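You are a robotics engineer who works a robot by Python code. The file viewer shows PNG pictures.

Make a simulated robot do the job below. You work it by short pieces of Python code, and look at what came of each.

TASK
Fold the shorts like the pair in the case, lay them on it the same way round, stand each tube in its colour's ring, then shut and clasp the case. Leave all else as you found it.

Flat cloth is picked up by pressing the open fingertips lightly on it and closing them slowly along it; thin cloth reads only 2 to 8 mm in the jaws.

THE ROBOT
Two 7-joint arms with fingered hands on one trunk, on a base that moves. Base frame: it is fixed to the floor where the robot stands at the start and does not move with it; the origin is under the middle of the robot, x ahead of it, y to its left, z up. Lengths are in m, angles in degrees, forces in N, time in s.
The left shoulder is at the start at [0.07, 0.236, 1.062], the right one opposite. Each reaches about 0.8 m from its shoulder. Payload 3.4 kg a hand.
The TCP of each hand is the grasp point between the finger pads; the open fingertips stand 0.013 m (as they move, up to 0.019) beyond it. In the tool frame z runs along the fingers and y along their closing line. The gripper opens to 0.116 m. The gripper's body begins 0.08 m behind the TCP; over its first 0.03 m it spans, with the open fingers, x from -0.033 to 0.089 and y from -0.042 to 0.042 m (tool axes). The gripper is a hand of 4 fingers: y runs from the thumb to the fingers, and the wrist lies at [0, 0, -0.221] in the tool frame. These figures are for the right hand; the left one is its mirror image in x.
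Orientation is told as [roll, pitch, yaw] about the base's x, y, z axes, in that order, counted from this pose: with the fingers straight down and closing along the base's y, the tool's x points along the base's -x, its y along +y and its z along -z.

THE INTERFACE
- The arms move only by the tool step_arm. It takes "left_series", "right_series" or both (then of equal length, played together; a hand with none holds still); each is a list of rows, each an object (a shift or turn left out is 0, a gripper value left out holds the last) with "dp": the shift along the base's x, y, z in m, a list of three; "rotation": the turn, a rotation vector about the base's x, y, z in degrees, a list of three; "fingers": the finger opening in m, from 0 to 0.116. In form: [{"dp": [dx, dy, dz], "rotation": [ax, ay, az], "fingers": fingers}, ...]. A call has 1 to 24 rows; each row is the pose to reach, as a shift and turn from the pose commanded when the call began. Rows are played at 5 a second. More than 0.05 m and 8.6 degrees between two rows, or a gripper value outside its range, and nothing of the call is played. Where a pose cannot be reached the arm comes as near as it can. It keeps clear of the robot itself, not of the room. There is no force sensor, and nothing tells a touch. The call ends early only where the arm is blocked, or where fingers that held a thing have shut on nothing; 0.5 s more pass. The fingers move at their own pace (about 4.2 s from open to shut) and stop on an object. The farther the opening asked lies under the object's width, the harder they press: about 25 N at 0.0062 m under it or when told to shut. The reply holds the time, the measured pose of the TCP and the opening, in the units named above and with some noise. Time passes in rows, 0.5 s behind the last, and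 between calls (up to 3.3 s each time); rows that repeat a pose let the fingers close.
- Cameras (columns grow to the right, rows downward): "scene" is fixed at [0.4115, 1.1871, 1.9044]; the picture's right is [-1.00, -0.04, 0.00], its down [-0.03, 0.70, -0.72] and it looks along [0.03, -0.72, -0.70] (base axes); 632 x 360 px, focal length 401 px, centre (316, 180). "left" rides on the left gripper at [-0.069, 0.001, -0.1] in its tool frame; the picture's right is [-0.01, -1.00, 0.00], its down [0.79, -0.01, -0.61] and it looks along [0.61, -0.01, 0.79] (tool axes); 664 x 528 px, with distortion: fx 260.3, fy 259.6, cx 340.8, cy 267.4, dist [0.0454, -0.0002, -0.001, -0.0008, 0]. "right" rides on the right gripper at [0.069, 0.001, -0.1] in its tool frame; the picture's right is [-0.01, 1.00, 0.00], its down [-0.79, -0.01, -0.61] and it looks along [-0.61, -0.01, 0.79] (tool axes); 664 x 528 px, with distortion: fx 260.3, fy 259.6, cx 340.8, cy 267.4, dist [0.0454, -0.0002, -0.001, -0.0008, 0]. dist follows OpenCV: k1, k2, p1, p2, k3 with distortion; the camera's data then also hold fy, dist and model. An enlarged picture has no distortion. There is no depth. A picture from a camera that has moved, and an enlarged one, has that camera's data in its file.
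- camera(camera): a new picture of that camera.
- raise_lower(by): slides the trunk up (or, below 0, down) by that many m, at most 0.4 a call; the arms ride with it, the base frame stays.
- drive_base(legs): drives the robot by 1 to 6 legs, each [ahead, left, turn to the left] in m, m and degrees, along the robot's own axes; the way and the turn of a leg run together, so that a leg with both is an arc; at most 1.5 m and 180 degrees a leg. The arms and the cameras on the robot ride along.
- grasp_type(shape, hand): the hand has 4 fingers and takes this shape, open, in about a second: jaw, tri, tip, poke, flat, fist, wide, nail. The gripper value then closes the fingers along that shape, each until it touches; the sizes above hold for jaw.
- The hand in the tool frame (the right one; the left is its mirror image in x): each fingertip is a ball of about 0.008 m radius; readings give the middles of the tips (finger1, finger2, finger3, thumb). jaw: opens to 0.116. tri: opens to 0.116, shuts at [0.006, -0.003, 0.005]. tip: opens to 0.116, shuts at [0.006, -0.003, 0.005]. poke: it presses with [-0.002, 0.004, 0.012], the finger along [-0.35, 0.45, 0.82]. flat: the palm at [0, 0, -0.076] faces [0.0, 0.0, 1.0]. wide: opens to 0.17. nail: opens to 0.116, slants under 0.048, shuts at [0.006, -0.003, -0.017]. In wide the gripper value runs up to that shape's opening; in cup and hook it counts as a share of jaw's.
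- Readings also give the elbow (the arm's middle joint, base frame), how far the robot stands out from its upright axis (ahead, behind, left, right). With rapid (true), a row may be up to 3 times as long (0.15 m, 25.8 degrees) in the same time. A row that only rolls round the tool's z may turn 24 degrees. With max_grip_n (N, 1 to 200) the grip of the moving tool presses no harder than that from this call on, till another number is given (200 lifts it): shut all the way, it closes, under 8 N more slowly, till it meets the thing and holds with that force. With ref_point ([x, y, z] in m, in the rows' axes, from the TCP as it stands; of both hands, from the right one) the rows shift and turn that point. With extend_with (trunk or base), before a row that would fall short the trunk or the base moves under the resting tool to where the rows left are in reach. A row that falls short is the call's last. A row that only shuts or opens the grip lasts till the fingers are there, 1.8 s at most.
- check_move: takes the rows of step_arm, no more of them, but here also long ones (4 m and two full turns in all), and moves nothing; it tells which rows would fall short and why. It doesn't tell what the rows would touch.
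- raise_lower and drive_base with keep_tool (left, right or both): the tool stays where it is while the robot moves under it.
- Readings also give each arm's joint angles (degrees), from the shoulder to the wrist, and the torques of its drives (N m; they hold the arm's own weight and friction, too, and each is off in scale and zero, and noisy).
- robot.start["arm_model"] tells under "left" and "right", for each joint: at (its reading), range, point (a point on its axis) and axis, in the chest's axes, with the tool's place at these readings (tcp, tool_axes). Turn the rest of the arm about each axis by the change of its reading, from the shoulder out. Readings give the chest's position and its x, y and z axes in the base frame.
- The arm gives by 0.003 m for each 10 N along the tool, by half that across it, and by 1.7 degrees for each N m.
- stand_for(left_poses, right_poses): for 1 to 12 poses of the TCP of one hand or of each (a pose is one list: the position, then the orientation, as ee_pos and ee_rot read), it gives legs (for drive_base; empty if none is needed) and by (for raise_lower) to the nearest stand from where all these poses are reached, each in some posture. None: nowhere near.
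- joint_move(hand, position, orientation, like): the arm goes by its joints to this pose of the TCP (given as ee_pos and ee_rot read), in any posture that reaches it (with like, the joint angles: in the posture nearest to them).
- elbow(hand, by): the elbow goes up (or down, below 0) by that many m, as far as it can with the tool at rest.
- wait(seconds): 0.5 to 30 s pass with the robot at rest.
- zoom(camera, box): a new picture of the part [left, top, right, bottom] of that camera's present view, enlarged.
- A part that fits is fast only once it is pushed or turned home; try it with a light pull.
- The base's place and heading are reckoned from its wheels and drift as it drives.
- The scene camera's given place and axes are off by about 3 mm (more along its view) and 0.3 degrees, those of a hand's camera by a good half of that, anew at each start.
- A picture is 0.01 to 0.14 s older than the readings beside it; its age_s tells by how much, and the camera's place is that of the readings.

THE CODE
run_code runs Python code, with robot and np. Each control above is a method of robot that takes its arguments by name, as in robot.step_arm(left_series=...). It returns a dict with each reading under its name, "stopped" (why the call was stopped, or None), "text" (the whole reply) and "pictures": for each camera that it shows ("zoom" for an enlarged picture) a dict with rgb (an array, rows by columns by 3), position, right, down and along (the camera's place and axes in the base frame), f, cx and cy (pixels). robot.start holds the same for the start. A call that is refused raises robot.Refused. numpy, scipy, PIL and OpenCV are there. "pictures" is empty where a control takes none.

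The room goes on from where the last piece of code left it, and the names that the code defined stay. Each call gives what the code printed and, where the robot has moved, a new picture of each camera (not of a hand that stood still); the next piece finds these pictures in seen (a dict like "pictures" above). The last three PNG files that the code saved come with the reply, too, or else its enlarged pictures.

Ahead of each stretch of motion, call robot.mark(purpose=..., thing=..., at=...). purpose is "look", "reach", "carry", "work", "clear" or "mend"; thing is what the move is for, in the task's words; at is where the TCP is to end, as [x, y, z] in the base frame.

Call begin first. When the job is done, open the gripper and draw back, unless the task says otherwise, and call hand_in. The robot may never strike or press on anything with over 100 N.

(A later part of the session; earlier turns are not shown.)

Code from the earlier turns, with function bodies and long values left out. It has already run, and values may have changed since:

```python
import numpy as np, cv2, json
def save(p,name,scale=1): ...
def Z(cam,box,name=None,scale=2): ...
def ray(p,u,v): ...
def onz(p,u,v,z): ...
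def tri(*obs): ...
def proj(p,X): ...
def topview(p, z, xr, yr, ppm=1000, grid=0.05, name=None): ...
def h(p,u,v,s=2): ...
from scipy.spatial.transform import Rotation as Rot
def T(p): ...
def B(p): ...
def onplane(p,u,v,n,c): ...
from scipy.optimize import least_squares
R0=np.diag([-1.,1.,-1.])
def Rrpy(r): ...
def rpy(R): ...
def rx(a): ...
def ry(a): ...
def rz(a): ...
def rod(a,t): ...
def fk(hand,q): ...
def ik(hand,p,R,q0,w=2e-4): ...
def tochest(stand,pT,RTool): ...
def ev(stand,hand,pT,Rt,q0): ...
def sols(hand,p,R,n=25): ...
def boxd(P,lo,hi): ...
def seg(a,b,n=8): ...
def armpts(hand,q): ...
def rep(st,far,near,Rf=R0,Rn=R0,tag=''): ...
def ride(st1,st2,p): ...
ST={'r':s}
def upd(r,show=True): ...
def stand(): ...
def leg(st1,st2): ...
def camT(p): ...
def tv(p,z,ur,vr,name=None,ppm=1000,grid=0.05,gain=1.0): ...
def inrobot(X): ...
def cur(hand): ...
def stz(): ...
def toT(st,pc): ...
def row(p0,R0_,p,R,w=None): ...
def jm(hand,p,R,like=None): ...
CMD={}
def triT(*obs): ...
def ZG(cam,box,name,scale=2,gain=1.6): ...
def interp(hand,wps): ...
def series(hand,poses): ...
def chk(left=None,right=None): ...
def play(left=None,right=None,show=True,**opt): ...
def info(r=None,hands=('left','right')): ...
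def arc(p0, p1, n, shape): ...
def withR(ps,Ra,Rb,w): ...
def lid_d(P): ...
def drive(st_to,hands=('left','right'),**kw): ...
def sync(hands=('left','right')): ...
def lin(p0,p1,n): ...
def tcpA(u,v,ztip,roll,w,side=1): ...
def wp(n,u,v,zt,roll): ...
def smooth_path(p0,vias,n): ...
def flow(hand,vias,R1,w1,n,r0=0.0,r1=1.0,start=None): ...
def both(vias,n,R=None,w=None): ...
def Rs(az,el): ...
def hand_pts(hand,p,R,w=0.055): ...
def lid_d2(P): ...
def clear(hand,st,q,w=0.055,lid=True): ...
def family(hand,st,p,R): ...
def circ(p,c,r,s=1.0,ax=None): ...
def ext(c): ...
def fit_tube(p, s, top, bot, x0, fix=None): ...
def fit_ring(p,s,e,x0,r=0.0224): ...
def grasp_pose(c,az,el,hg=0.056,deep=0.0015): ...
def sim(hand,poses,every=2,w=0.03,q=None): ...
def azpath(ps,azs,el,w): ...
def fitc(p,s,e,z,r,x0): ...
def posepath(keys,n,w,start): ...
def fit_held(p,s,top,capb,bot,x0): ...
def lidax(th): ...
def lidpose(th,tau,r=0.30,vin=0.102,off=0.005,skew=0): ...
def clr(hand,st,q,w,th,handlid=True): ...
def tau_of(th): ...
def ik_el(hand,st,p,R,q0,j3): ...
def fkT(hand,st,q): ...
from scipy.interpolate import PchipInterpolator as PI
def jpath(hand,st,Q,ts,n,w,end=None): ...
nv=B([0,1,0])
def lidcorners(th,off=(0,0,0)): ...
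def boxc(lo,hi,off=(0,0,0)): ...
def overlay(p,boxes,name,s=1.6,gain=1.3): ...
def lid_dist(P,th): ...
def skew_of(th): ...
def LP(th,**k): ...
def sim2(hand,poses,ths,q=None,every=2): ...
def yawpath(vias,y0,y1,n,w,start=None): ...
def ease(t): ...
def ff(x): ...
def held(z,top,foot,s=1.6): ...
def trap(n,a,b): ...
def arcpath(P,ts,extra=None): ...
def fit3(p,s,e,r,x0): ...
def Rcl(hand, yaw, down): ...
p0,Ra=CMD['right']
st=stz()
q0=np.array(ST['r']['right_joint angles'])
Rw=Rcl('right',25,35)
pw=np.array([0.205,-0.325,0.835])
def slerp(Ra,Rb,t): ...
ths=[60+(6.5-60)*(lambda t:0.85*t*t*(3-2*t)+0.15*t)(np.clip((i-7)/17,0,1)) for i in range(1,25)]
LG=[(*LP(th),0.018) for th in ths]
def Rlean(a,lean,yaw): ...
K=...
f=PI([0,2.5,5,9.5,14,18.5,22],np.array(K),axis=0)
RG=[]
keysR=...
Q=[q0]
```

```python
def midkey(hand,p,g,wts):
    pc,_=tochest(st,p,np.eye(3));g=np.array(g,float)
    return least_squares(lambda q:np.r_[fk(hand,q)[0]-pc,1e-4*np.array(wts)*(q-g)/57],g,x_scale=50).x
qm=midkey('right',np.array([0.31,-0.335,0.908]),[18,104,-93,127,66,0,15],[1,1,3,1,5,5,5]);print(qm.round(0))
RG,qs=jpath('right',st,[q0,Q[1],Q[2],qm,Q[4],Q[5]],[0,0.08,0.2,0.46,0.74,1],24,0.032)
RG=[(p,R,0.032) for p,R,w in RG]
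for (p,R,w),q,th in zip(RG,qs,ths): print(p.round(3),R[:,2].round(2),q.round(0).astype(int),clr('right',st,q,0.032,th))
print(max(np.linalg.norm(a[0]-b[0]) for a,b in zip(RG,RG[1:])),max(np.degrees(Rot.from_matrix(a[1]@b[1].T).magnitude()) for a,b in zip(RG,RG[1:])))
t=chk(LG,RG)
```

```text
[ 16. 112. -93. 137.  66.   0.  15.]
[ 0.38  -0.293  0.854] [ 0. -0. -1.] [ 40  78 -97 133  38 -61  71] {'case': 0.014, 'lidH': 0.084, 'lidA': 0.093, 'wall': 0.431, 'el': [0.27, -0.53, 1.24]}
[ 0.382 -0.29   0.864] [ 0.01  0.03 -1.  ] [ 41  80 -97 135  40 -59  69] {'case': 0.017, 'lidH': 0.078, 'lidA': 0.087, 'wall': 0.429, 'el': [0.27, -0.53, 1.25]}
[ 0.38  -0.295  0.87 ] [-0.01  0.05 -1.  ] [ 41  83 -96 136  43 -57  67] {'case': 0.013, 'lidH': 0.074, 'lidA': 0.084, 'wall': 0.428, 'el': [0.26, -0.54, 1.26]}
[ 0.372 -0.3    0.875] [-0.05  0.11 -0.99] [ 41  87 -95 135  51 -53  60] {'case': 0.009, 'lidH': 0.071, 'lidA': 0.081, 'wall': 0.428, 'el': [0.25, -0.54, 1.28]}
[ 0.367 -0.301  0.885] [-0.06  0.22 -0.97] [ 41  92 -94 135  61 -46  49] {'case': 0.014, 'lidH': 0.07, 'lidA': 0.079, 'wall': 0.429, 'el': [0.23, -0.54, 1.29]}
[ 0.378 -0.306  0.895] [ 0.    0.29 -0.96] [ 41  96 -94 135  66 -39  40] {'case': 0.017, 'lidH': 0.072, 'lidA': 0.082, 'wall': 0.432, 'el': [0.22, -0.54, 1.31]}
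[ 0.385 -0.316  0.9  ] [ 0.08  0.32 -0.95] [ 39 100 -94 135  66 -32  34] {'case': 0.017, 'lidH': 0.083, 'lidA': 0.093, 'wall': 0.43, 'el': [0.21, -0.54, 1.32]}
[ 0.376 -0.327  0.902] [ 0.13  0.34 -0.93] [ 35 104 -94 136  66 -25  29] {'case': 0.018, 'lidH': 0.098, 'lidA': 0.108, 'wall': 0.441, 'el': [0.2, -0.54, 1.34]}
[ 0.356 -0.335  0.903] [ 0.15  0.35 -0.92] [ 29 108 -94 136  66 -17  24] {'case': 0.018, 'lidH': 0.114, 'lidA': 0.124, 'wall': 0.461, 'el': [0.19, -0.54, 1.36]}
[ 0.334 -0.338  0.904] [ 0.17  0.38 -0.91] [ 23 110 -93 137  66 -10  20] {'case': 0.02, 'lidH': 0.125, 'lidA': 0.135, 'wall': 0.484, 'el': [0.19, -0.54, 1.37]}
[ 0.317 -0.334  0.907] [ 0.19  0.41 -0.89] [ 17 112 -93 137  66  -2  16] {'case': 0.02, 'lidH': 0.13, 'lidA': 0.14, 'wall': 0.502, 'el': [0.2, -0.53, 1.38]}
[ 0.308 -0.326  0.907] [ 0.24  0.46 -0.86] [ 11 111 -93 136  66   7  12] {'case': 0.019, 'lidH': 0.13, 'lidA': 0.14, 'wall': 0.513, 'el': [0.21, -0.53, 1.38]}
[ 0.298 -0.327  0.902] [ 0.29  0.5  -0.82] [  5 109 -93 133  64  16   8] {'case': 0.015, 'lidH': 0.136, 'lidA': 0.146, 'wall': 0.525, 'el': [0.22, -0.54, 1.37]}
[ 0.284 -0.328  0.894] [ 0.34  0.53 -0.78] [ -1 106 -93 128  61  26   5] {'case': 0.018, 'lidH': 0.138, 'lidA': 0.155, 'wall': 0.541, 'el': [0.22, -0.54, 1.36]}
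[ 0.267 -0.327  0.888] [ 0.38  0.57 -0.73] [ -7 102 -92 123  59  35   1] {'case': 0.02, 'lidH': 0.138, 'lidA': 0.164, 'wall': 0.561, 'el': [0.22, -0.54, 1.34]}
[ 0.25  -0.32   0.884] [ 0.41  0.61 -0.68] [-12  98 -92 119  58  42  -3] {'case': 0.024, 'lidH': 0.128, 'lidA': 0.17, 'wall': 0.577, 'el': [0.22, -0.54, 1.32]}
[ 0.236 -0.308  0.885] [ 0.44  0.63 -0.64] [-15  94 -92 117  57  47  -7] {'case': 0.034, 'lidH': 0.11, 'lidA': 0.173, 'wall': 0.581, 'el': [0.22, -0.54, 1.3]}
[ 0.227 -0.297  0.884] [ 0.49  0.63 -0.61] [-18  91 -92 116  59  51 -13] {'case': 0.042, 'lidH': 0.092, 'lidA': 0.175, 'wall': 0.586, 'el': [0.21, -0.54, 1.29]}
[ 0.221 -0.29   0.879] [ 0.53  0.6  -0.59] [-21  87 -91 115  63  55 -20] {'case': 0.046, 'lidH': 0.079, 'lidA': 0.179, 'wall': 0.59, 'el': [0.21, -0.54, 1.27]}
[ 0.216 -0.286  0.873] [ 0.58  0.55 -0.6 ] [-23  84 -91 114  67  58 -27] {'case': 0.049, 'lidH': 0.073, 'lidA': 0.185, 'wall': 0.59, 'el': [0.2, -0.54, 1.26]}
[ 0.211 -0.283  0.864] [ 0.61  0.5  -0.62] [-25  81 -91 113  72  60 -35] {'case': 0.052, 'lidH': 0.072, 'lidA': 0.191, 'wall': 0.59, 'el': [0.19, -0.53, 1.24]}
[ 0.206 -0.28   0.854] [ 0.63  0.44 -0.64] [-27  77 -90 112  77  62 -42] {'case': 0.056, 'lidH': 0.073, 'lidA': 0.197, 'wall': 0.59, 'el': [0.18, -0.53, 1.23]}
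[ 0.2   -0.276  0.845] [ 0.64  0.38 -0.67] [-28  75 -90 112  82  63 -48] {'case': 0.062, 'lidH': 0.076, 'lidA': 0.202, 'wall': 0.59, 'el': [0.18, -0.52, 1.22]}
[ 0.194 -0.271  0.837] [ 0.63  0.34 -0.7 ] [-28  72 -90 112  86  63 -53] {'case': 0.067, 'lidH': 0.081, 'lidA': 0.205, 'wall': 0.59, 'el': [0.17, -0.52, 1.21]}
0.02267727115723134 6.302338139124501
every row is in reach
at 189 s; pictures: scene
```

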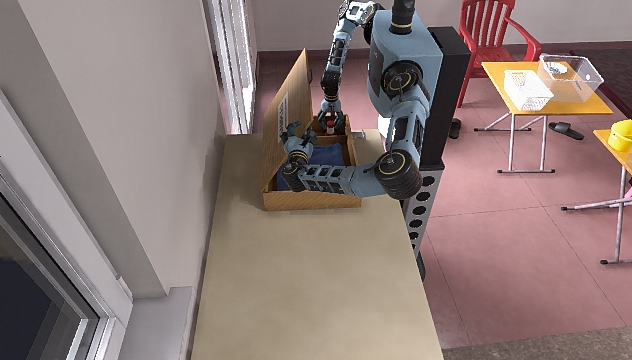

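```python
K=[[*p0,90,0,-90],[p0[0],p0[1]-0.0005,0.868,90,2.5,-90],[0.374,-0.307,0.894,87,15,-88],[0.33,-0.335,0.909,67,25.5,-83],[0.275,-0.331,0.903,57,40,-75],[0.218,-0.303,0.875,45,48,-68],[0.19,-0.275,0.838,29,46,-64]]
f=PI([0,2.5,5.3,9.8,14,18.5,23],np.array(K),axis=0)
RG=[]
for i in range(1,25):
    x=f([*range(21),20.9,21.8,22.6,23][i]);R=Rlean(*x[3:])
    if i<4: R=slerp(Ra@Rlean(90,0,-90).T@R,R,i/4)
    RG.append((x[:3],R,0.032))
sim2('right',RG,ths,every=1);t=chk(LG,RG)
```

```text
1 60 [ 0.377 -0.296  0.854] [ 40  77 -96 133  39 -62  70] 0.0000 {'case': 0.015, 'lidH': 0.081, 'lidA': 0.091, 'wall': 0.427, 'el': [0.28, -0.53, 1.24]}
2 60 [ 0.377 -0.296  0.863] [ 40  80 -96 135  41 -60  69] 0.0000 {'case': 0.015, 'lidH': 0.077, 'lidA': 0.087, 'wall': 0.428, 'el': [0.27, -0.53, 1.25]}
3 60 [ 0.377 -0.297  0.873] [ 41  83 -95 136  44 -57  66] 0.0000 {'case': 0.015, 'lidH': 0.072, 'lidA': 0.082, 'wall': 0.428, 'el': [0.26, -0.54, 1.26]}
4 60 [ 0.376 -0.301  0.884] [ 41  89 -95 137  50 -50  58] 0.0000 {'case': 0.016, 'lidH': 0.07, 'lidA': 0.08, 'wall': 0.43, 'el': [0.24, -0.54, 1.28]}
5 60 [ 0.374 -0.306  0.892] [ 41  94 -94 136  58 -42  48] 0.0000 {'case': 0.017, 'lidH': 0.07, 'lidA': 0.08, 'wall': 0.433, 'el': [0.23, -0.54, 1.3]}
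6 60 [ 0.371 -0.311  0.898] [ 41  98 -95 136  64 -37  41] 0.0000 {'case': 0.018, 'lidH': 0.077, 'lidA': 0.086, 'wall': 0.438, 'el': [0.22, -0.54, 1.31]}
7 60 [ 0.363 -0.319  0.902] [ 39 102 -96 137  67 -32  34] 0.0000 {'case': 0.02, 'lidH': 0.092, 'lidA': 0.101, 'wall': 0.447, 'el': [0.2, -0.54, 1.33]}
8 59 [ 0.352 -0.327  0.906] [ 38 106 -98 137  69 -25  27] 0.0000 {'case': 0.022, 'lidH': 0.106, 'lidA': 0.116, 'wall': 0.459, 'el': [0.19, -0.54, 1.35]}
9 57 [ 0.34  -0.333  0.908] [  35  109 -100  138   70  -19   20] 0.0000 {'case': 0.023, 'lidH': 0.119, 'lidA': 0.129, 'wall': 0.473, 'el': [0.18, -0.54, 1.36]}
10 55 [ 0.328 -0.335  0.909] [  32  111 -101  137   75  -11   11] 0.0000 {'case': 0.022, 'lidH': 0.127, 'lidA': 0.137, 'wall': 0.486, 'el': [0.18, -0.53, 1.37]}
11 52 [ 0.315 -0.335  0.908] [  42  114 -114  136   97   -9  -18] 0.0000 {'case': 0.02, 'lidH': 0.134, 'lidA': 0.144, 'wall': 0.5, 'el': [0.16, -0.53, 1.37]}
12 48 [ 0.302 -0.334  0.907] [  62  121 -133  134  111  -16  -44] 0.0000 {'case': 0.017, 'lidH': 0.141, 'lidA': 0.151, 'wall': 0.516, 'el': [0.1, -0.51, 1.35]}
13 44 [ 0.288 -0.333  0.905] [  72  130 -143  132  117  -22  -60] 0.0000 {'case': 0.02, 'lidH': 0.144, 'lidA': 0.157, 'wall': 0.532, 'el': [0.06, -0.49, 1.34]}
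14 40 [ 0.275 -0.331  0.903] [  72  131 -146  129  132  -22  -81] 0.0000 {'case': 0.027, 'lidH': 0.139, 'lidA': 0.16, 'wall': 0.547, 'el': [0.06, -0.49, 1.34]}
15 35 [ 0.261 -0.328  0.899] [  64  125 -146  128  163  -19 -113] 0.0053 {'case': 0.033, 'lidH': 0.127, 'lidA': 0.159, 'wall': 0.561, 'el': [0.08, -0.5, 1.35]}
16 31 [ 0.247 -0.321  0.893] [  63  126 -146  128  163  -21 -117] 0.0212 {'case': 0.038, 'lidH': 0.106, 'lidA': 0.152, 'wall': 0.57, 'el': [0.08, -0.5, 1.36]}
17 27 [ 0.234 -0.314  0.886] [  62  126 -146  128  163  -21 -120] 0.0377 {'case': 0.043, 'lidH': 0.082, 'lidA': 0.148, 'wall': 0.578, 'el': [0.08, -0.5, 1.36]}
18 22 [ 0.223 -0.306  0.879] [  60  126 -146  129  163  -20 -123] 0.0530 {'case': 0.046, 'lidH': 0.059, 'lidA': 0.148, 'wall': 0.584, 'el': [0.08, -0.5, 1.36]}
19 18 [ 0.214 -0.3    0.871] [  59  126 -146  130  163  -18 -125] 0.0658 {'case': 0.047, 'lidH': 0.041, 'lidA': 0.149, 'wall': 0.588, 'el': [0.08, -0.5, 1.37]}
20 15 [ 0.206 -0.294  0.864] [  58  125 -146  131  163  -15 -127] 0.0784 {'case': 0.047, 'lidH': 0.031, 'lidA': 0.153, 'wall': 0.59, 'el': [0.09, -0.5, 1.37]}
21 12 [ 0.2   -0.288  0.856] [  57  124 -146  132  163  -12 -128] 0.0897 {'case': 0.046, 'lidH': 0.029, 'lidA': 0.158, 'wall': 0.59, 'el': [0.09, -0.51, 1.37]}
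22 9 [ 0.195 -0.282  0.849] [  56  122 -146  134  163   -8 -129] 0.1004 {'case': 0.044, 'lidH': 0.028, 'lidA': 0.162, 'wall': 0.59, 'el': [0.1, -0.51, 1.36]}
23 7 [ 0.191 -0.277  0.842] [  56  120 -146  135  163   -4 -129] 0.1092 {'case': 0.04, 'lidH': 0.026, 'lidA': 0.163, 'wall': 0.59, 'el': [0.11, -0.51, 1.36]}
24 6 [ 0.19  -0.275  0.838] [  56  119 -146  135  163   -2 -128] 0.1131 {'case': 0.038, 'lidH': 0.025, 'lidA': 0.164, 'wall': 0.59, 'el': [0.11, -0.52, 1.36]}
every row is in reach
at 189 s; pictures: scene
```

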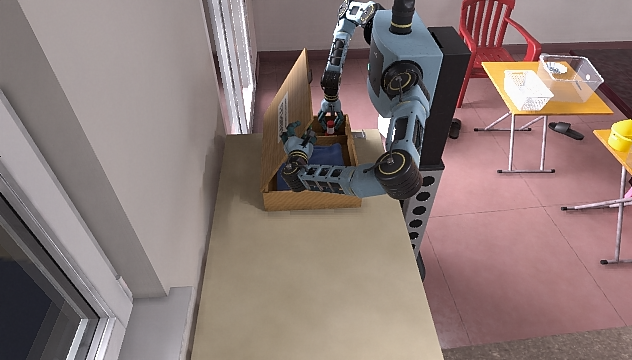

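```python
K=[[*p0,90,0,-90],[p0[0],p0[1]-0.0005,0.866,90,2,-90],[0.376,-0.312,0.887,88,7,-90],[0.362,-0.372,0.890,62,10,-88],[0.305,-0.412,0.872,30,20,-82],[0.23,-0.375,0.85,22,36,-74],[0.19,-0.285,0.835,24,45,-68]]
f=PI([0,2.3,4.8,8.5,12.5,17,23],np.array(K),axis=0)
RG=[]
for i in range(1,25):
    x=f([*range(21),20.9,21.8,22.6,23][i]);R=Rlean(*x[3:])
    if i<4: R=slerp(Ra@Rlean(90,0,-90).T@R,R,i/4)
    RG.append((x[:3],R,0.032))
sim2('right',RG,ths,every=1);t=chk(LG,RG)
```

```text
1 60 [ 0.377 -0.296  0.854] [ 40  78 -96 133  39 -61  70] 0.0000 {'case': 0.015, 'lidH': 0.081, 'lidA': 0.091, 'wall': 0.427, 'el': [0.28, -0.53, 1.24]}
2 60 [ 0.377 -0.296  0.863] [ 40  80 -96 135  41 -60  69] 0.0000 {'case': 0.015, 'lidH': 0.077, 'lidA': 0.087, 'wall': 0.428, 'el': [0.27, -0.53, 1.25]}
3 60 [ 0.377 -0.298  0.873] [ 40  83 -95 136  44 -58  66] 0.0000 {'case': 0.014, 'lidH': 0.072, 'lidA': 0.082, 'wall': 0.428, 'el': [0.26, -0.54, 1.26]}
4 60 [ 0.376 -0.305  0.883] [ 41  87 -94 137  47 -54  62] 0.0000 {'case': 0.013, 'lidH': 0.069, 'lidA': 0.078, 'wall': 0.429, 'el': [0.25, -0.54, 1.28]}
5 60 [ 0.376 -0.314  0.887] [ 41  91 -94 137  51 -50  58] 0.0000 {'case': 0.011, 'lidH': 0.068, 'lidA': 0.078, 'wall': 0.43, 'el': [0.24, -0.54, 1.29]}
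6 60 [ 0.374 -0.328  0.889] [ 40  94 -94 137  52 -46  54] 0.0000 {'case': 0.011, 'lidH': 0.072, 'lidA': 0.082, 'wall': 0.435, 'el': [0.23, -0.54, 1.3]}
7 60 [ 0.37  -0.347  0.889] [ 40  98 -95 136  53 -42  49] 0.0000 {'case': 0.016, 'lidH': 0.082, 'lidA': 0.092, 'wall': 0.44, 'el': [0.21, -0.54, 1.32]}
8 59 [ 0.365 -0.365  0.89 ] [ 39 102 -96 135  54 -37  45] 0.0000 {'case': 0.016, 'lidH': 0.09, 'lidA': 0.1, 'wall': 0.446, 'el': [0.2, -0.54, 1.33]}
9 57 [ 0.358 -0.378  0.889] [ 38 105 -97 135  53 -32  42] 0.0000 {'case': 0.017, 'lidH': 0.097, 'lidA': 0.107, 'wall': 0.454, 'el': [0.19, -0.54, 1.34]}
10 55 [ 0.346 -0.392  0.886] [  37  108 -101  134   47  -25   42] 0.0000 {'case': 0.022, 'lidH': 0.11, 'lidA': 0.12, 'wall': 0.468, 'el': [0.18, -0.54, 1.35]}
11 52 [ 0.33  -0.404  0.88 ] [  41  111 -111  133   36  -18   45] 0.0000 {'case': 0.029, 'lidH': 0.126, 'lidA': 0.136, 'wall': 0.486, 'el': [0.17, -0.53, 1.36]}
12 48 [ 0.313 -0.411  0.875] [  52  115 -125  131   25  -13   47] 0.0000 {'case': 0.034, 'lidH': 0.138, 'lidA': 0.148, 'wall': 0.506, 'el': [0.14, -0.53, 1.36]}
13 44 [ 0.297 -0.411  0.87 ] [  61  120 -137  130   17  -10   45] 0.0000 {'case': 0.033, 'lidH': 0.145, 'lidA': 0.155, 'wall': 0.525, 'el': [0.11, -0.52, 1.35]}
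14 40 [ 0.279 -0.406  0.864] [  66  123 -146  128  -26   -5   79] 0.0000 {'case': 0.026, 'lidH': 0.153, 'lidA': 0.164, 'wall': 0.546, 'el': [0.09, -0.51, 1.34]}
15 35 [ 0.26  -0.397  0.859] [  52  111 -146  125  -85  -23  140] 0.0000 {'case': 0.02, 'lidH': 0.158, 'lidA': 0.173, 'wall': 0.569, 'el': [0.14, -0.53, 1.34]}
16 31 [ 0.243 -0.386  0.854] [  42  100 -146  122  -87  -41  143] 0.0000 {'case': 0.027, 'lidH': 0.155, 'lidA': 0.181, 'wall': 0.586, 'el': [0.18, -0.54, 1.32]}
17 27 [ 0.23  -0.375  0.85 ] [  35   92 -146  120  -86  -52  142] 0.0000 {'case': 0.038, 'lidH': 0.14, 'lidA': 0.182, 'wall': 0.59, 'el': [0.21, -0.54, 1.29]}
18 22 [ 0.22  -0.364  0.847] [  31   86 -146  118  -85  -60  140] 0.0000 {'case': 0.043, 'lidH': 0.121, 'lidA': 0.181, 'wall': 0.581, 'el': [0.22, -0.54, 1.27]}
19 18 [ 0.211 -0.351  0.844] [  26   80 -146  116  -84  -67  139] 0.0000 {'case': 0.047, 'lidH': 0.105, 'lidA': 0.182, 'wall': 0.571, 'el': [0.23, -0.54, 1.24]}
20 15 [ 0.203 -0.336  0.841] [  23   75 -145  114  -82  -73  136] 0.0000 {'case': 0.054, 'lidH': 0.094, 'lidA': 0.183, 'wall': 0.566, 'el': [0.23, -0.53, 1.22]}
21 12 [ 0.197 -0.322  0.839] [  20   71 -144  113  -81  -77  135] 0.0000 {'case': 0.06, 'lidH': 0.088, 'lidA': 0.184, 'wall': 0.564, 'el': [0.24, -0.52, 1.2]}
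22 9 [ 0.193 -0.307  0.837] [  17   67 -143  112  -80  -80  132] 0.0000 {'case': 0.065, 'lidH': 0.085, 'lidA': 0.186, 'wall': 0.563, 'el': [0.24, -0.51, 1.19]}
23 7 [ 0.191 -0.292  0.836] [  16   65 -142  112  -79  -81  131] 0.0000 {'case': 0.067, 'lidH': 0.084, 'lidA': 0.187, 'wall': 0.564, 'el': [0.24, -0.51, 1.18]}
24 6 [ 0.19  -0.285  0.835] [  15   64 -141  112  -79  -81  130] 0.0000 {'case': 0.068, 'lidH': 0.082, 'lidA': 0.188, 'wall': 0.564, 'el': [0.24, -0.51, 1.17]}
every row is in reach
at 189 s; pictures: scene
```

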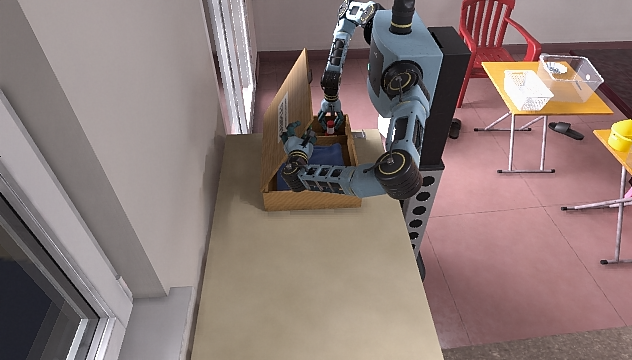

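```python
def sim3(hand,poses,ths,st,q,every=2):
    for i,((p,R,w),th) in enumerate(zip(poses,ths)):
        q,e=ik(hand,*tochest(st,p,R),q)
        if i%every==every-1 or i==len(poses)-1: print(i+1,round(th),p.round(3),q.round(0).astype(int),'%.4f'%e,clr(hand,st,q,w,th))
    return q
def raised(hand,dz):
    q=np.array(ST['r'][hand+'_joint angles']);s=stz()
    for d in np.linspace(0,dz,6): q,e=ik(hand,*tochest((*s[:3],s[3]+d),*CMD[hand]),q)
    return q
K=[[*p0,20,0,-90],[p0[0]-0.0003,p0[1],0.866,20,1,-90],[0.36,-0.297,0.892,20,7,-88],[0.30,-0.298,0.898,20,22,-82],[0.23,-0.288,0.875,20,38,-74],[0.19,-0.272,0.835,20,45,-70]]
f=PI([0,2.3,5,9,13,18],np.array(K),axis=0)
RG=[]
for i in range(1,25):
    x=f(([*range(16),15.9,16.8,17.6]+[18]*6)[i]);R=Rlean(*x[3:])
    if i<4: R=slerp(Ra@Rlean(90,0,-90).T@R,R,i/4)
    RG.append((x[:3],R,0.032))
for dz in(0.10,):
    s2=(*st[:3],st[3]+dz);print(raised('right',dz).round(0),raised('left',dz).round(0))
    sim3('right',RG[:19],ths,s2,raised('right',dz),1);sim3('left',LG,ths,s2,raised('left',dz),6)
```

```text
[  33.   62. -100.  110.   32.  -52.   74.] [ 47.  65. -88.  93.  -6.  64. 111.]
1 60 [ 0.377 -0.296  0.854] [  33   63 -100  112   32  -52   74] 0.0000 {'case': 0.015, 'lidH': 0.082, 'lidA': 0.083, 'wall': 0.428, 'el': [0.3, -0.5, 1.28]}
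2 60 [ 0.376 -0.296  0.863] [  34   65 -100  114   32  -52   74] 0.0000 {'case': 0.015, 'lidH': 0.079, 'lidA': 0.083, 'wall': 0.431, 'el': [0.3, -0.5, 1.29]}
3 60 [ 0.375 -0.296  0.874] [  34   68 -100  117   30  -52   75] 0.0000 {'case': 0.016, 'lidH': 0.08, 'lidA': 0.085, 'wall': 0.435, 'el': [0.29, -0.51, 1.3]}
4 60 [ 0.368 -0.297  0.885] [ 32  71 -99 121  25 -50  77] 0.0000 {'case': 0.02, 'lidH': 0.087, 'lidA': 0.094, 'wall': 0.443, 'el': [0.28, -0.52, 1.31]}
5 60 [ 0.36  -0.297  0.892] [  30   73 -100  124   18  -49   80] 0.0000 {'case': 0.023, 'lidH': 0.101, 'lidA': 0.109, 'wall': 0.453, 'el': [0.27, -0.52, 1.32]}
6 60 [ 0.349 -0.297  0.894] [  27   75 -101  126    9  -47   84] 0.0000 {'case': 0.023, 'lidH': 0.121, 'lidA': 0.129, 'wall': 0.466, 'el': [0.26, -0.53, 1.32]}
7 60 [ 0.334 -0.298  0.896] [  23   77 -102  127   -3  -45   91] 0.0000 {'case': 0.017, 'lidH': 0.148, 'lidA': 0.154, 'wall': 0.484, 'el': [0.25, -0.53, 1.33]}
8 59 [ 0.317 -0.298  0.898] [  19   78 -104  127  -17  -44   99] 0.0000 {'case': 0.014, 'lidH': 0.172, 'lidA': 0.176, 'wall': 0.504, 'el': [0.24, -0.53, 1.33]}
9 57 [ 0.3   -0.298  0.898] [  15   78 -105  126  -31  -45  107] 0.0000 {'case': 0.015, 'lidH': 0.192, 'lidA': 0.191, 'wall': 0.524, 'el': [0.24, -0.53, 1.33]}
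10 55 [ 0.282 -0.297  0.896] [  10   77 -107  124  -45  -48  115] 0.0000 {'case': 0.023, 'lidH': 0.21, 'lidA': 0.203, 'wall': 0.545, 'el': [0.23, -0.53, 1.32]}
11 52 [ 0.262 -0.294  0.89 ] [   6   74 -109  119  -57  -53  122] 0.0000 {'case': 0.027, 'lidH': 0.228, 'lidA': 0.21, 'wall': 0.566, 'el': [0.22, -0.52, 1.31]}
12 48 [ 0.244 -0.291  0.882] [   3   70 -111  113  -66  -58  126] 0.0000 {'case': 0.028, 'lidH': 0.235, 'lidA': 0.211, 'wall': 0.582, 'el': [0.22, -0.52, 1.29]}
13 44 [ 0.23  -0.288  0.875] [   0   66 -112  108  -71  -62  129] 0.0000 {'case': 0.035, 'lidH': 0.228, 'lidA': 0.205, 'wall': 0.587, 'el': [0.21, -0.51, 1.27]}
14 40 [ 0.219 -0.285  0.868] [  -1   63 -113  104  -73  -65  131] 0.0000 {'case': 0.042, 'lidH': 0.215, 'lidA': 0.198, 'wall': 0.59, 'el': [0.21, -0.5, 1.26]}
15 35 [ 0.209 -0.282  0.861] [  -3   60 -113   99  -76  -68  132] 0.0000 {'case': 0.05, 'lidH': 0.199, 'lidA': 0.192, 'wall': 0.59, 'el': [0.2, -0.49, 1.25]}
16 31 [ 0.201 -0.279  0.853] [  -4   57 -113   95  -77  -70  134] 0.0000 {'case': 0.057, 'lidH': 0.182, 'lidA': 0.187, 'wall': 0.59, 'el': [0.2, -0.48, 1.24]}
17 27 [ 0.195 -0.276  0.846] [  -5   54 -113   91  -78  -72  135] 0.0000 {'case': 0.063, 'lidH': 0.165, 'lidA': 0.185, 'wall': 0.59, 'el': [0.19, -0.47, 1.23]}
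18 22 [ 0.191 -0.273  0.839] [  -6   52 -114   88  -78  -72  135] 0.0000 {'case': 0.067, 'lidH': 0.148, 'lidA': 0.184, 'wall': 0.59, 'el': [0.19, -0.47, 1.22]}
19 18 [ 0.19  -0.272  0.835] [  -6   51 -113   87  -78  -72  136] 0.0000 {'case': 0.068, 'lidH': 0.129, 'lidA': 0.185, 'wall': 0.59, 'el': [0.19, -0.46, 1.22]}
6 60 [0.518 0.104 1.124] [ 47  65 -88  93  -6  64 111] 0.0000 {'case': 0.217, 'lidH': 0.003, 'lidA': 0.154, 'wall': 0.273, 'el': [0.32, 0.44, 1.32]}
12 48 [0.467 0.104 1.089] [ 42  68 -89  98 -11  61  97] 0.0000 {'case': 0.181, 'lidH': 0.003, 'lidA': 0.154, 'wall': 0.311, 'el': [0.3, 0.45, 1.32]}
18 22 [0.387 0.104 0.982] [ 29  66 -91  96 -17  50  60] 0.0000 {'case': 0.083, 'lidH': 0.003, 'lidA': 0.154, 'wall': 0.393, 'el': [0.28, 0.44, 1.29]}
24 6 [0.364 0.104 0.903] [ 18  57 -87  83 -15  46  35] 0.0000 {'case': 0.011, 'lidH': 0.002, 'lidA': 0.154, 'wall': 0.428, 'el': [0.27, 0.42, 1.25]}
at 189 s; pictures: none, as the robot has not moved
```

```python
robot.mark(purpose='clear',thing='red tube',at=B([0.19,-0.272,0.835]).tolist())
pL,pR=CMD['left'],CMD['right']
r=upd(robot.raise_lower(by=0.10,keep_tool='both'));info();sync()
p0,Ra=CMD['right']
K=[[*p0,20,0,-90],[p0[0]-0.0003,p0[1],0.867,20,1,-90],[0.36,-0.297,0.895,20,7,-88],[0.30,-0.298,0.903,20,22,-82],[0.23,-0.288,0.878,20,38,-74],[0.19,-0.272,0.835,20,45,-70]]
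f=PI([0,2.3,5,9,13,18],np.array(K),axis=0)
RG=[]
for i in range(1,25):
    x=f(([*range(16),15.9,16.8,17.6]+[18]*6)[i]);R=Rlean(*x[3:])
    if i<4: R=slerp(Ra@Rlean(90,0,-90).T@R,R,i/4)
    RG.append((x[:3],R,0.032))
ths=[60+(6.5-60)*(lambda t:0.85*t*t*(3-2*t)+0.15*t)(np.clip((i-6)/18,0,1)) for i in range(1,25)]
LG=[(*LP(th),0.018) for th in ths]
t=chk(LG,RG)
```

```text
t=190.9 stopped=None base(T) 0.1505 -0.0324 0.40 chest z 1.410
  left T [0.5166 0.1053 1.1233] rpyT [  85.7  -60.  -179.9] w 0.0175 q [49, 66, -91, 95, -4, 63, 110]
  right T [ 0.3756 -0.2958  0.8443] rpyT [ -0.4  -1.1 -90. ] w 0.0324 q [36, 62, -104, 110, 32, -50, 76]
left err [-0.0014  0.0013 -0.0004] tips [[-0.0191, 0.0139, 0.0042], [0.0187, 0.0153, 0.0034], [0.0189, -0.0181, 0.0046], [-0.0193, -0.0196, 0.0053]] tq [10.87, 5.49, 6.09, 1.28, 0.77, 0.4, 0.15]
right err [-0.001   0.0003 -0.0001] tips [[0.0191, 0.0242, 0.0055], [-0.0195, 0.0233, 0.0046], [-0.0188, -0.0235, 0.005], [0.0176, -0.024, 0.005]] tq [4.7, 5.28, 2.69, 2.82, -0.04, -0.04, 0.01]
every row is in reach
at 191 s; pictures: scene
```

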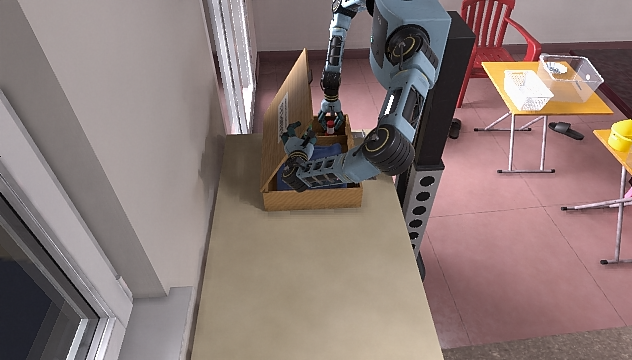

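```python
robot.mark(purpose='work',thing='lid of the case',at=B(LG[-1][0]).tolist())
r=play(LG,RG);info()
za=ZG('left',[230,40,530,420],'a.png',1.6,1.5)
zs=ZG('scene',[300,165,380,215],'b.png',2,1.3)
```

```text
t=196.6 stopped=None base(T) 0.1505 -0.0324 0.40 chest z 1.410
  left T [0.3642 0.1026 0.9041] rpyT [ 69.4  -6.7 179.9] w 0.018 q [18, 57, -88, 84, -15, 46, 36]
  right T [ 0.1897 -0.2722  0.8356] rpyT [ 45.1  -0.1 -70.2] w 0.0324 q [-5, 50, -116, 86, -77, -74, 136]
left err [ 0.0001 -0.0011  0.0009] tips [[-0.0194, 0.0151, 0.004], [0.0191, 0.0161, 0.0044], [0.0187, -0.0186, 0.0059], [-0.0193, -0.0196, 0.0053]] tq [6.15, 6.84, 3.28, 2.51, 0.52, 1.52, 0.12]
right err [-0.0003 -0.0002  0.0006] tips [[0.0191, 0.0242, 0.0055], [-0.0195, 0.0233, 0.0046], [-0.019, -0.0253, 0.0051], [0.0184, -0.0254, 0.0049]] tq [-3.24, 5.32, -1.96, 2.31, -0.45, -0.4, 0.01]
at 197 s; pictures: scene, right, left, a.png, b.png
```

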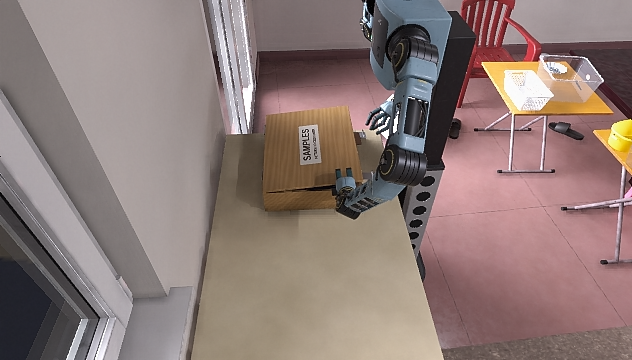

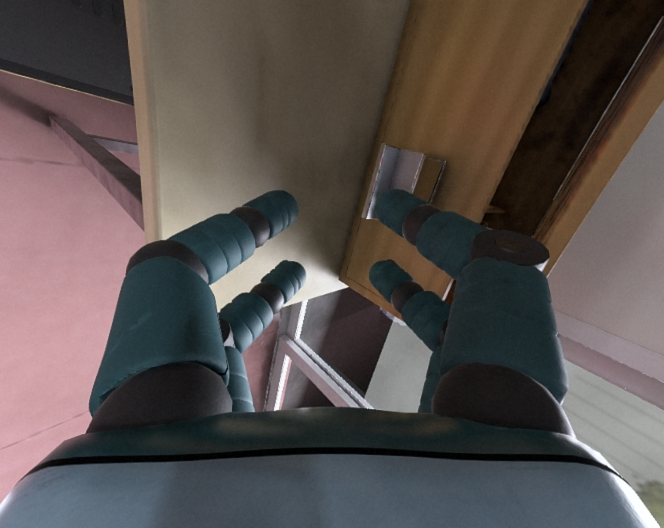

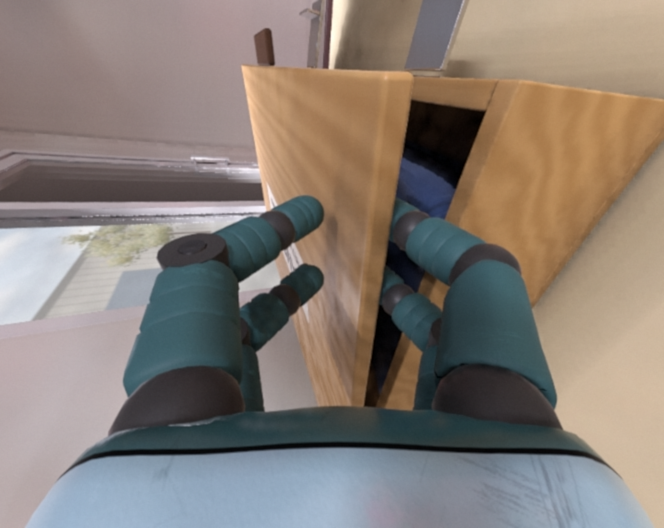

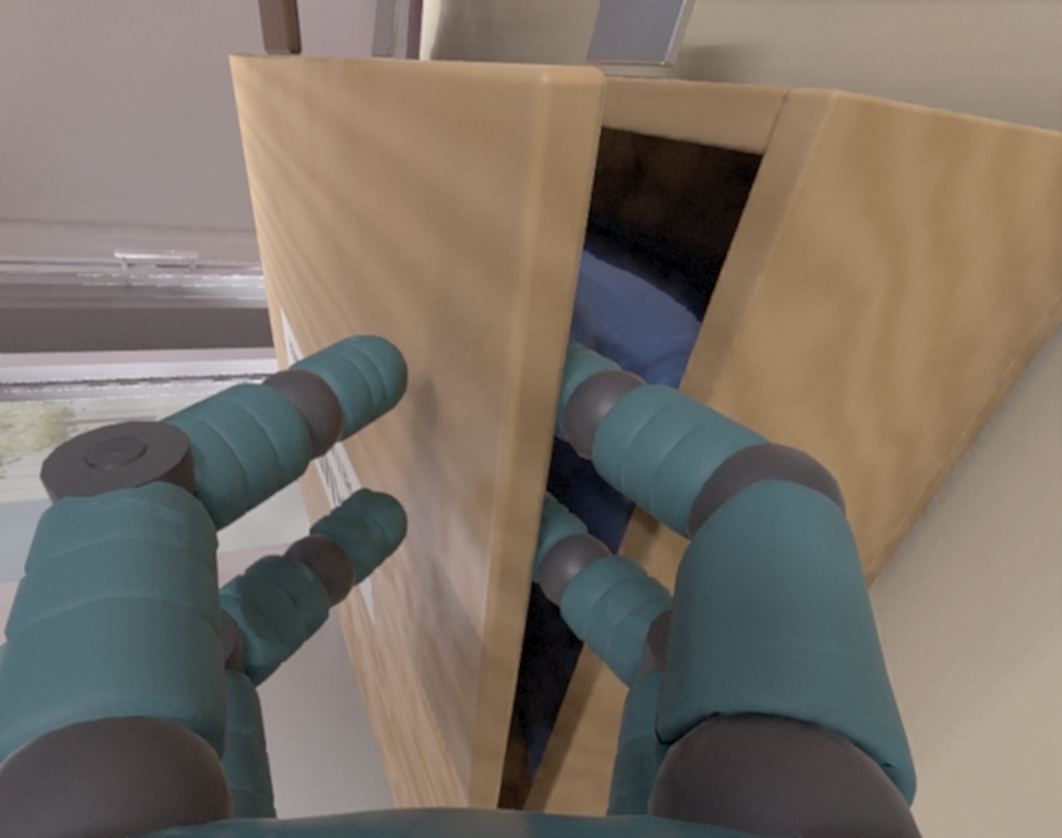

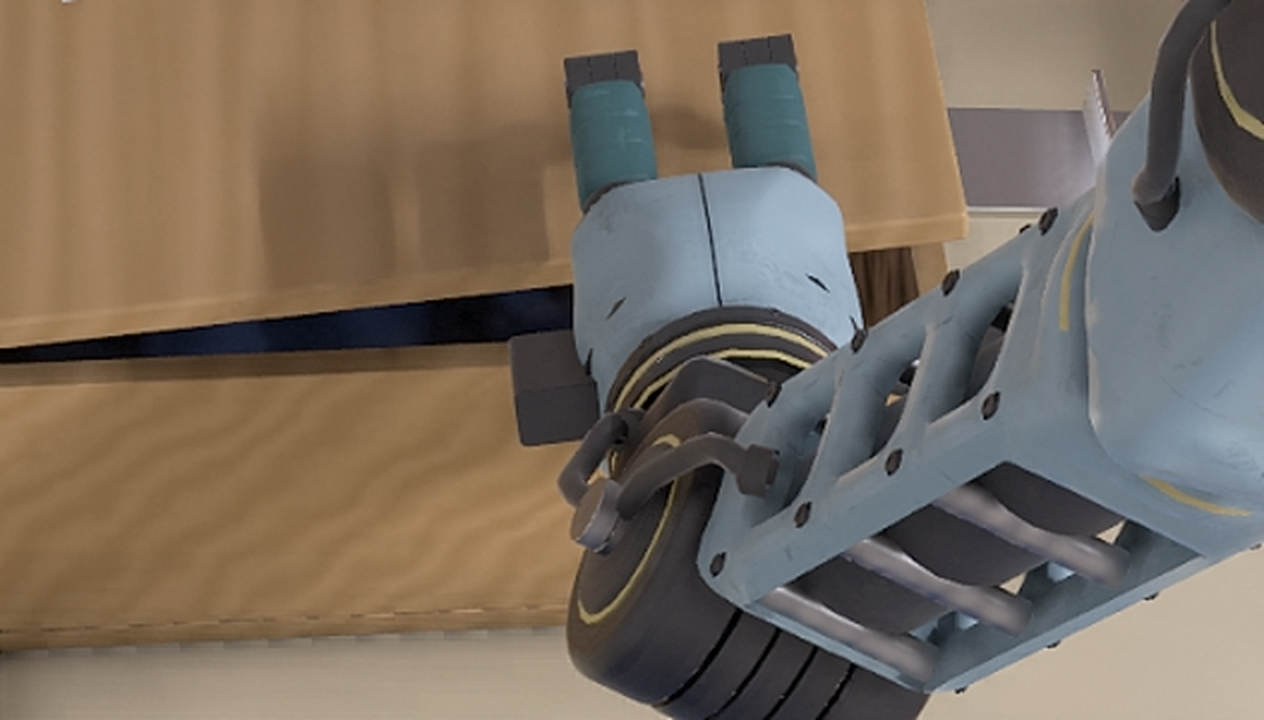

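```python
for x,y in((1060,333),(960,462),(874,578)): print('bottom',T(onz(*h(za,x,y,1.6),0.760)).round(4))
for v0 in(0.118,0.121,0.124):
    print(v0,'rim',[T(onplane(*h(za,x,y,1.6),nv,v0)).round(4).tolist() for x,y in((836,91),(770,250),(708,400))],'lid low edge',[T(onplane(*h(za,x,y,1.6),nv,v0)).round(4).tolist() for x,y in((605,75),(515,690))])
print('scene corner',T(onplane(*h(zs,966,238),nv,0.122)).round(4),'tri',triT(h(za,605,73,1.6),h(zs,966,238)))
p,R=cur('left');print('tips',[(p+R@np.array(t)).round(4).tolist() for t in ST['r']['left_fingertips']])
zb=ZG('right',[330,110,490,250],'a.png',1.6,1.5);zc_=ZG('left',[390,0,500,100],'b.png',1.6,1.3)
```

```text
bottom [0.3312 0.1219 0.76  ]
bottom [0.3677 0.1208 0.76  ]
bottom [0.411  0.1203 0.76  ]
0.118 rim [[0.2947, 0.118, 0.8571], [0.3169, 0.118, 0.8572], [0.3447, 0.118, 0.8574]] lid low edge [[0.2974, 0.118, 0.8969], [0.4257, 0.118, 0.8831]]
0.121 rim [[0.2949, 0.121, 0.8605], [0.3163, 0.121, 0.8607], [0.343, 0.121, 0.8609]] lid low edge [[0.2975, 0.121, 0.8988], [0.4209, 0.121, 0.8855]]
0.124 rim [[0.2952, 0.124, 0.864], [0.3157, 0.124, 0.8642], [0.3413, 0.124, 0.8643]] lid low edge [[0.2976, 0.124, 0.9008], [0.4161, 0.124, 0.888]]
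scene corner [0.2951 0.122  0.8925] tri (array([0.2987, 0.1397, 0.9106]), [0.0006, 0.0006])
tips [[0.3464, 0.0936, 0.919], [0.3848, 0.0928, 0.9153], [0.3805, 0.1036, 0.8826], [0.3427, 0.1046, 0.8863]]
at 197 s; pictures: a.png, b.png
```

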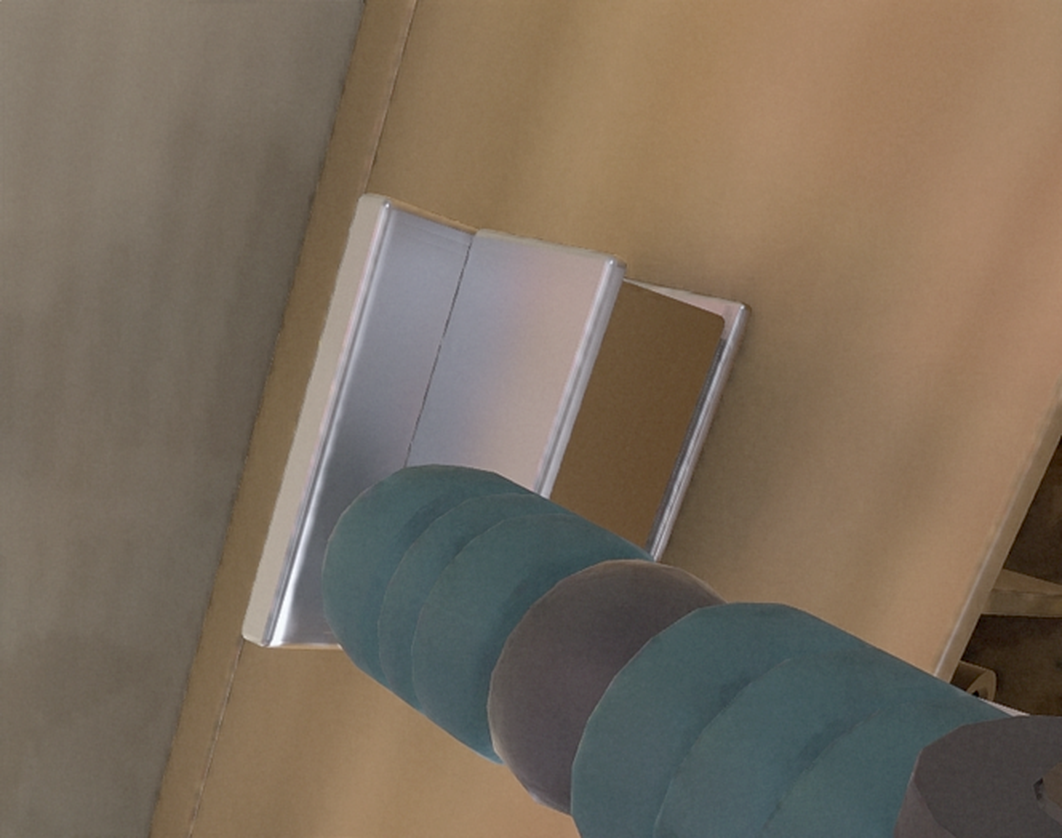

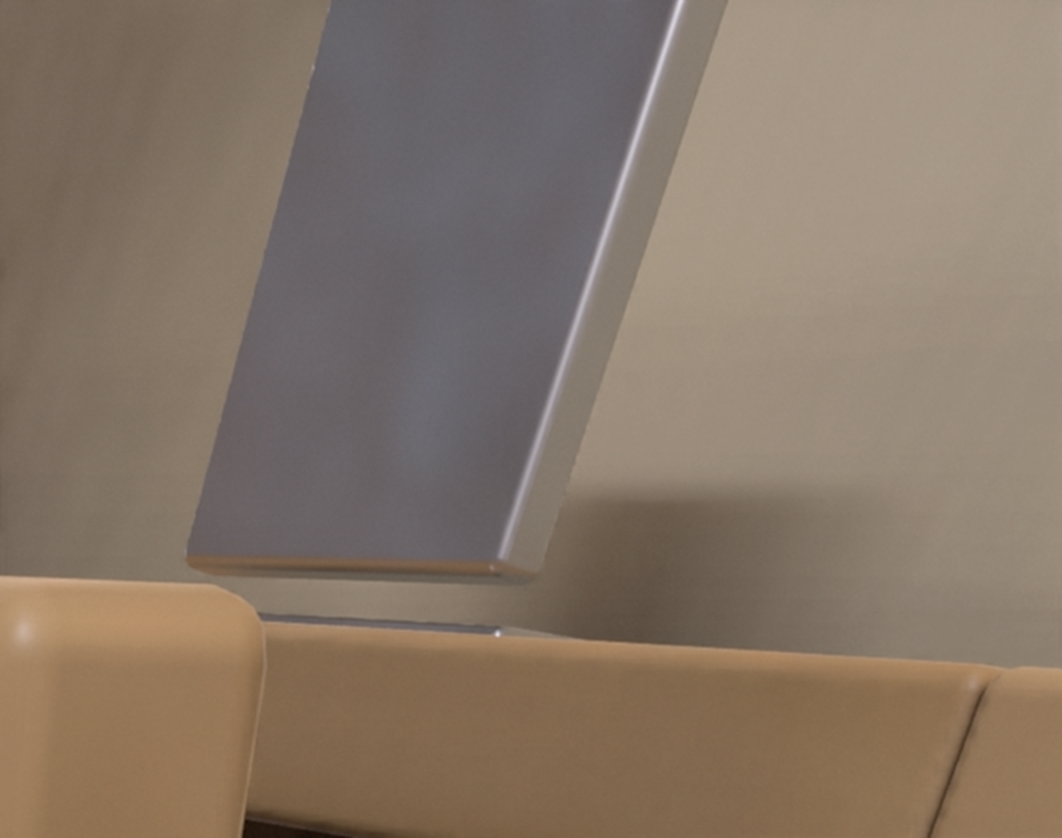

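```python
p,R=cur('left');pc0,Rc0=CMD['left'];tipL=np.array([0.0187,-0.0186,0.0059]);tip0=p+R@tipL;dofs=pc0+Rc0@tipL-tip0;print(tip0,dofs)
path=[(0.1075,0.8795,6.0),(0.113,0.875,5),(0.118,0.8718,3.8),(0.1215,0.8702,2.8),(0.124,0.8692,2),(0.126,0.868,1.4),(0.1276,0.8665,0.9),(0.1288,0.8647,0.5),(0.1298,0.8627,0.2),(0.1308,0.8605,0),(0.1335,0.8585,0)]
LH=[]
for v,z,th in path:
    Rr=LP(th)[1];LH.append((np.array([tip0[0],v,z])+dofs-Rr@tipL,Rr,0.018))
pwL=np.array([0.192,0.082,0.838]);RwL=Rcl('left',42,40)
LH+=flow('left',[LH[-1][0]+[-0.008,0.022,0.003],np.array([0.275,0.158,0.868]),pwL],RwL,0.018,13,0.15,0.95,start=LH[-1])
LH=[(p,R,0.018) for p,R,w in LH]
sim2('left',LH,[5,4,3,2.6,2,1.5,1,1,0]+[0]*15,every=1);t=chk(LH)
```

```text
[0.3805 0.1036 0.8826] [ 0.      0.0011 -0.0009]
1 5 [0.364 0.108 0.9  ] [ 18  57 -87  82 -15  47  34] 0.0000 {'case': 0.01, 'lidH': -0.003, 'lidA': 0.16, 'wall': 0.428, 'el': [0.27, 0.42, 1.25]}
2 4 [0.364 0.113 0.895] [ 17  57 -87  81 -14  48  33] 0.0000 {'case': 0.006, 'lidH': -0.003, 'lidA': 0.165, 'wall': 0.429, 'el': [0.27, 0.42, 1.24]}
3 3 [0.363 0.118 0.892] [ 17  57 -87  80 -14  48  31] 0.0000 {'case': 0.003, 'lidH': -0.005, 'lidA': 0.17, 'wall': 0.431, 'el': [0.27, 0.42, 1.24]}
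4 3 [0.363 0.121 0.89 ] [ 16  57 -86  79 -14  48  29] 0.0000 {'case': 0.001, 'lidH': -0.004, 'lidA': 0.173, 'wall': 0.432, 'el': [0.27, 0.42, 1.24]}
5 2 [0.363 0.124 0.888] [ 16  57 -86  79 -14  48  28] 0.0000 {'case': 0.001, 'lidH': -0.004, 'lidA': 0.176, 'wall': 0.433, 'el': [0.27, 0.42, 1.24]}
6 2 [0.362 0.126 0.887] [ 15  57 -86  79 -14  48  27] 0.0000 {'case': 0.001, 'lidH': -0.002, 'lidA': 0.179, 'wall': 0.433, 'el': [0.26, 0.42, 1.24]}
7 1 [0.362 0.127 0.885] [ 15  57 -85  78 -13  49  27] 0.0000 {'case': 0.001, 'lidH': -0.001, 'lidA': 0.18, 'wall': 0.434, 'el': [0.26, 0.42, 1.24]}
8 1 [0.362 0.128 0.883] [ 15  56 -85  78 -13  49  26] 0.0000 {'case': 0.001, 'lidH': 0.0, 'lidA': 0.181, 'wall': 0.435, 'el': [0.26, 0.42, 1.24]}
9 0 [0.362 0.129 0.881] [ 15  56 -85  77 -13  49  25] 0.0000 {'case': 0.001, 'lidH': 0.001, 'lidA': 0.183, 'wall': 0.435, 'el': [0.26, 0.42, 1.24]}
10 0 [0.362 0.13  0.879] [ 14  56 -85  76 -13  49  25] 0.0000 {'case': 0.002, 'lidH': 0.002, 'lidA': 0.183, 'wall': 0.435, 'el': [0.26, 0.41, 1.24]}
11 0 [0.362 0.133 0.877] [ 14  55 -85  75 -13  50  25] 0.0000 {'case': 0.005, 'lidH': 0.005, 'lidA': 0.185, 'wall': 0.435, 'el': [0.26, 0.41, 1.24]}
12 0 [0.361 0.142 0.879] [ 14  56 -85  75 -13  51  24] 0.0000 {'case': 0.014, 'lidH': 0.014, 'lidA': 0.194, 'wall': 0.436, 'el': [0.26, 0.42, 1.24]}
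13 0 [0.357 0.152 0.88 ] [ 14  58 -84  75 -12  52  24] 0.0000 {'case': 0.024, 'lidH': 0.021, 'lidA': 0.204, 'wall': 0.441, 'el': [0.26, 0.42, 1.25]}
14 0 [0.35  0.156 0.88 ] [ 10  60 -83  79  -9  48  22] 0.0000 {'case': 0.027, 'lidH': 0.022, 'lidA': 0.206, 'wall': 0.456, 'el': [0.25, 0.43, 1.25]}
15 0 [0.335 0.157 0.878] [  5  62 -81  83  -4  43  17] 0.0000 {'case': 0.027, 'lidH': 0.02, 'lidA': 0.205, 'wall': 0.48, 'el': [0.23, 0.43, 1.26]}
16 0 [0.313 0.158 0.875] [ -1  64 -79  86   2  40  11] 0.0000 {'case': 0.025, 'lidH': 0.017, 'lidA': 0.203, 'wall': 0.511, 'el': [0.22, 0.44, 1.26]}
17 0 [0.288 0.158 0.871] [ -9  64 -75  88   9  37   3] 0.0000 {'case': 0.026, 'lidH': 0.02, 'lidA': 0.204, 'wall': 0.543, 'el': [0.2, 0.44, 1.27]}
18 0 [0.268 0.157 0.866] [-16  63 -71  89  15  35  -4] 0.0000 {'case': 0.026, 'lidH': 0.023, 'lidA': 0.206, 'wall': 0.565, 'el': [0.18, 0.44, 1.27]}
19 0 [0.251 0.151 0.862] [-23  62 -67  90  22  33 -12] 0.0000 {'case': 0.025, 'lidH': 0.023, 'lidA': 0.206, 'wall': 0.582, 'el': [0.17, 0.43, 1.27]}
20 0 [0.235 0.139 0.857] [-30  58 -62  91  27  31 -19] 0.0000 {'case': 0.029, 'lidH': 0.028, 'lidA': 0.204, 'wall': 0.593, 'el': [0.15, 0.42, 1.26]}
21 0 [0.221 0.124 0.851] [-36  54 -57  91  32  28 -27] 0.0000 {'case': 0.04, 'lidH': 0.039, 'lidA': 0.202, 'wall': 0.593, 'el': [0.12, 0.41, 1.26]}
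22 0 [0.208 0.108 0.846] [-42  48 -52  91  36  27 -34] 0.0000 {'case': 0.052, 'lidH': 0.051, 'lidA': 0.202, 'wall': 0.593, 'el': [0.1, 0.39, 1.25]}
23 0 [0.199 0.094 0.842] [-47  42 -48  90  38  26 -40] 0.0000 {'case': 0.061, 'lidH': 0.061, 'lidA': 0.204, 'wall': 0.593, 'el': [0.07, 0.37, 1.25]}
24 0 [0.192 0.082 0.838] [-48  39 -47  89  39  25 -42] 0.0000 {'case': 0.068, 'lidH': 0.069, 'lidA': 0.205, 'wall': 0.593, 'el': [0.06, 0.36, 1.25]}
every row is in reach
at 197 s; pictures: scene
```

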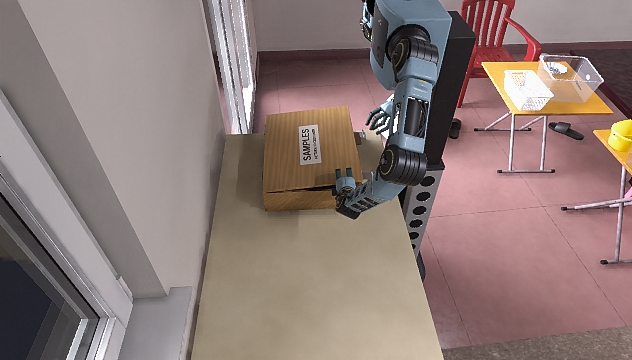

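```python
LH=LH[:11]
pwL=np.array([0.205,0.085,0.838]);RwL=Rcl('left',30,40)
tail=flow('left',[LH[-1][0]+[-0.008,0.022,0.003],np.array([0.28,0.158,0.868]),pwL],RwL,0.018,13,0.15,0.95,start=LH[-1])
LH=[(p,R,0.018) for p,R,w in LH+tail]
t=chk(LH)
if 'short' not in t:
    robot.mark(purpose='work',thing='lid of the case (let down shut), then on to the left clasp',at=B(pwL).tolist())
    r=play(LH);info()
    zs=ZG('scene',[250,100,400,220],'b.png',2,1.3)
```

```text
every row is in reach
t=202.7 stopped=None base(T) 0.1505 -0.0324 0.40 chest z 1.410
  left T [0.2059 0.0838 0.8387] rpyT [  49.9    0.2 -150.3] w 0.0193 q [-41, 46, -52, 93, 30, 18, -35]
  right T [ 0.1888 -0.2724  0.8356] rpyT [ 45.2  -0.2 -70.2] w 0.0324 q [-5, 50, -116, 87, -77, -74, 136]
left err [ 0.0009 -0.0012  0.0007] tips [[-0.019, 0.017, 0.0038], [0.0193, 0.0166, 0.0036], [0.0189, -0.0168, 0.004], [-0.0182, -0.017, 0.0034]] tq [-4.02, 3.89, -1.21, 2.16, -0.06, 0.52, 0.12]
right err [-0.0012 -0.0004  0.0006] tips [[0.0191, 0.0242, 0.0055], [-0.0195, 0.0233, 0.0046], [-0.019, -0.0253, 0.0051], [0.0184, -0.0254, 0.0049]] tq [-3.42, 5.52, -1.94, 2.38, -0.45, -0.4, 0.0]
at 203 s; pictures: scene, left, b.png
```

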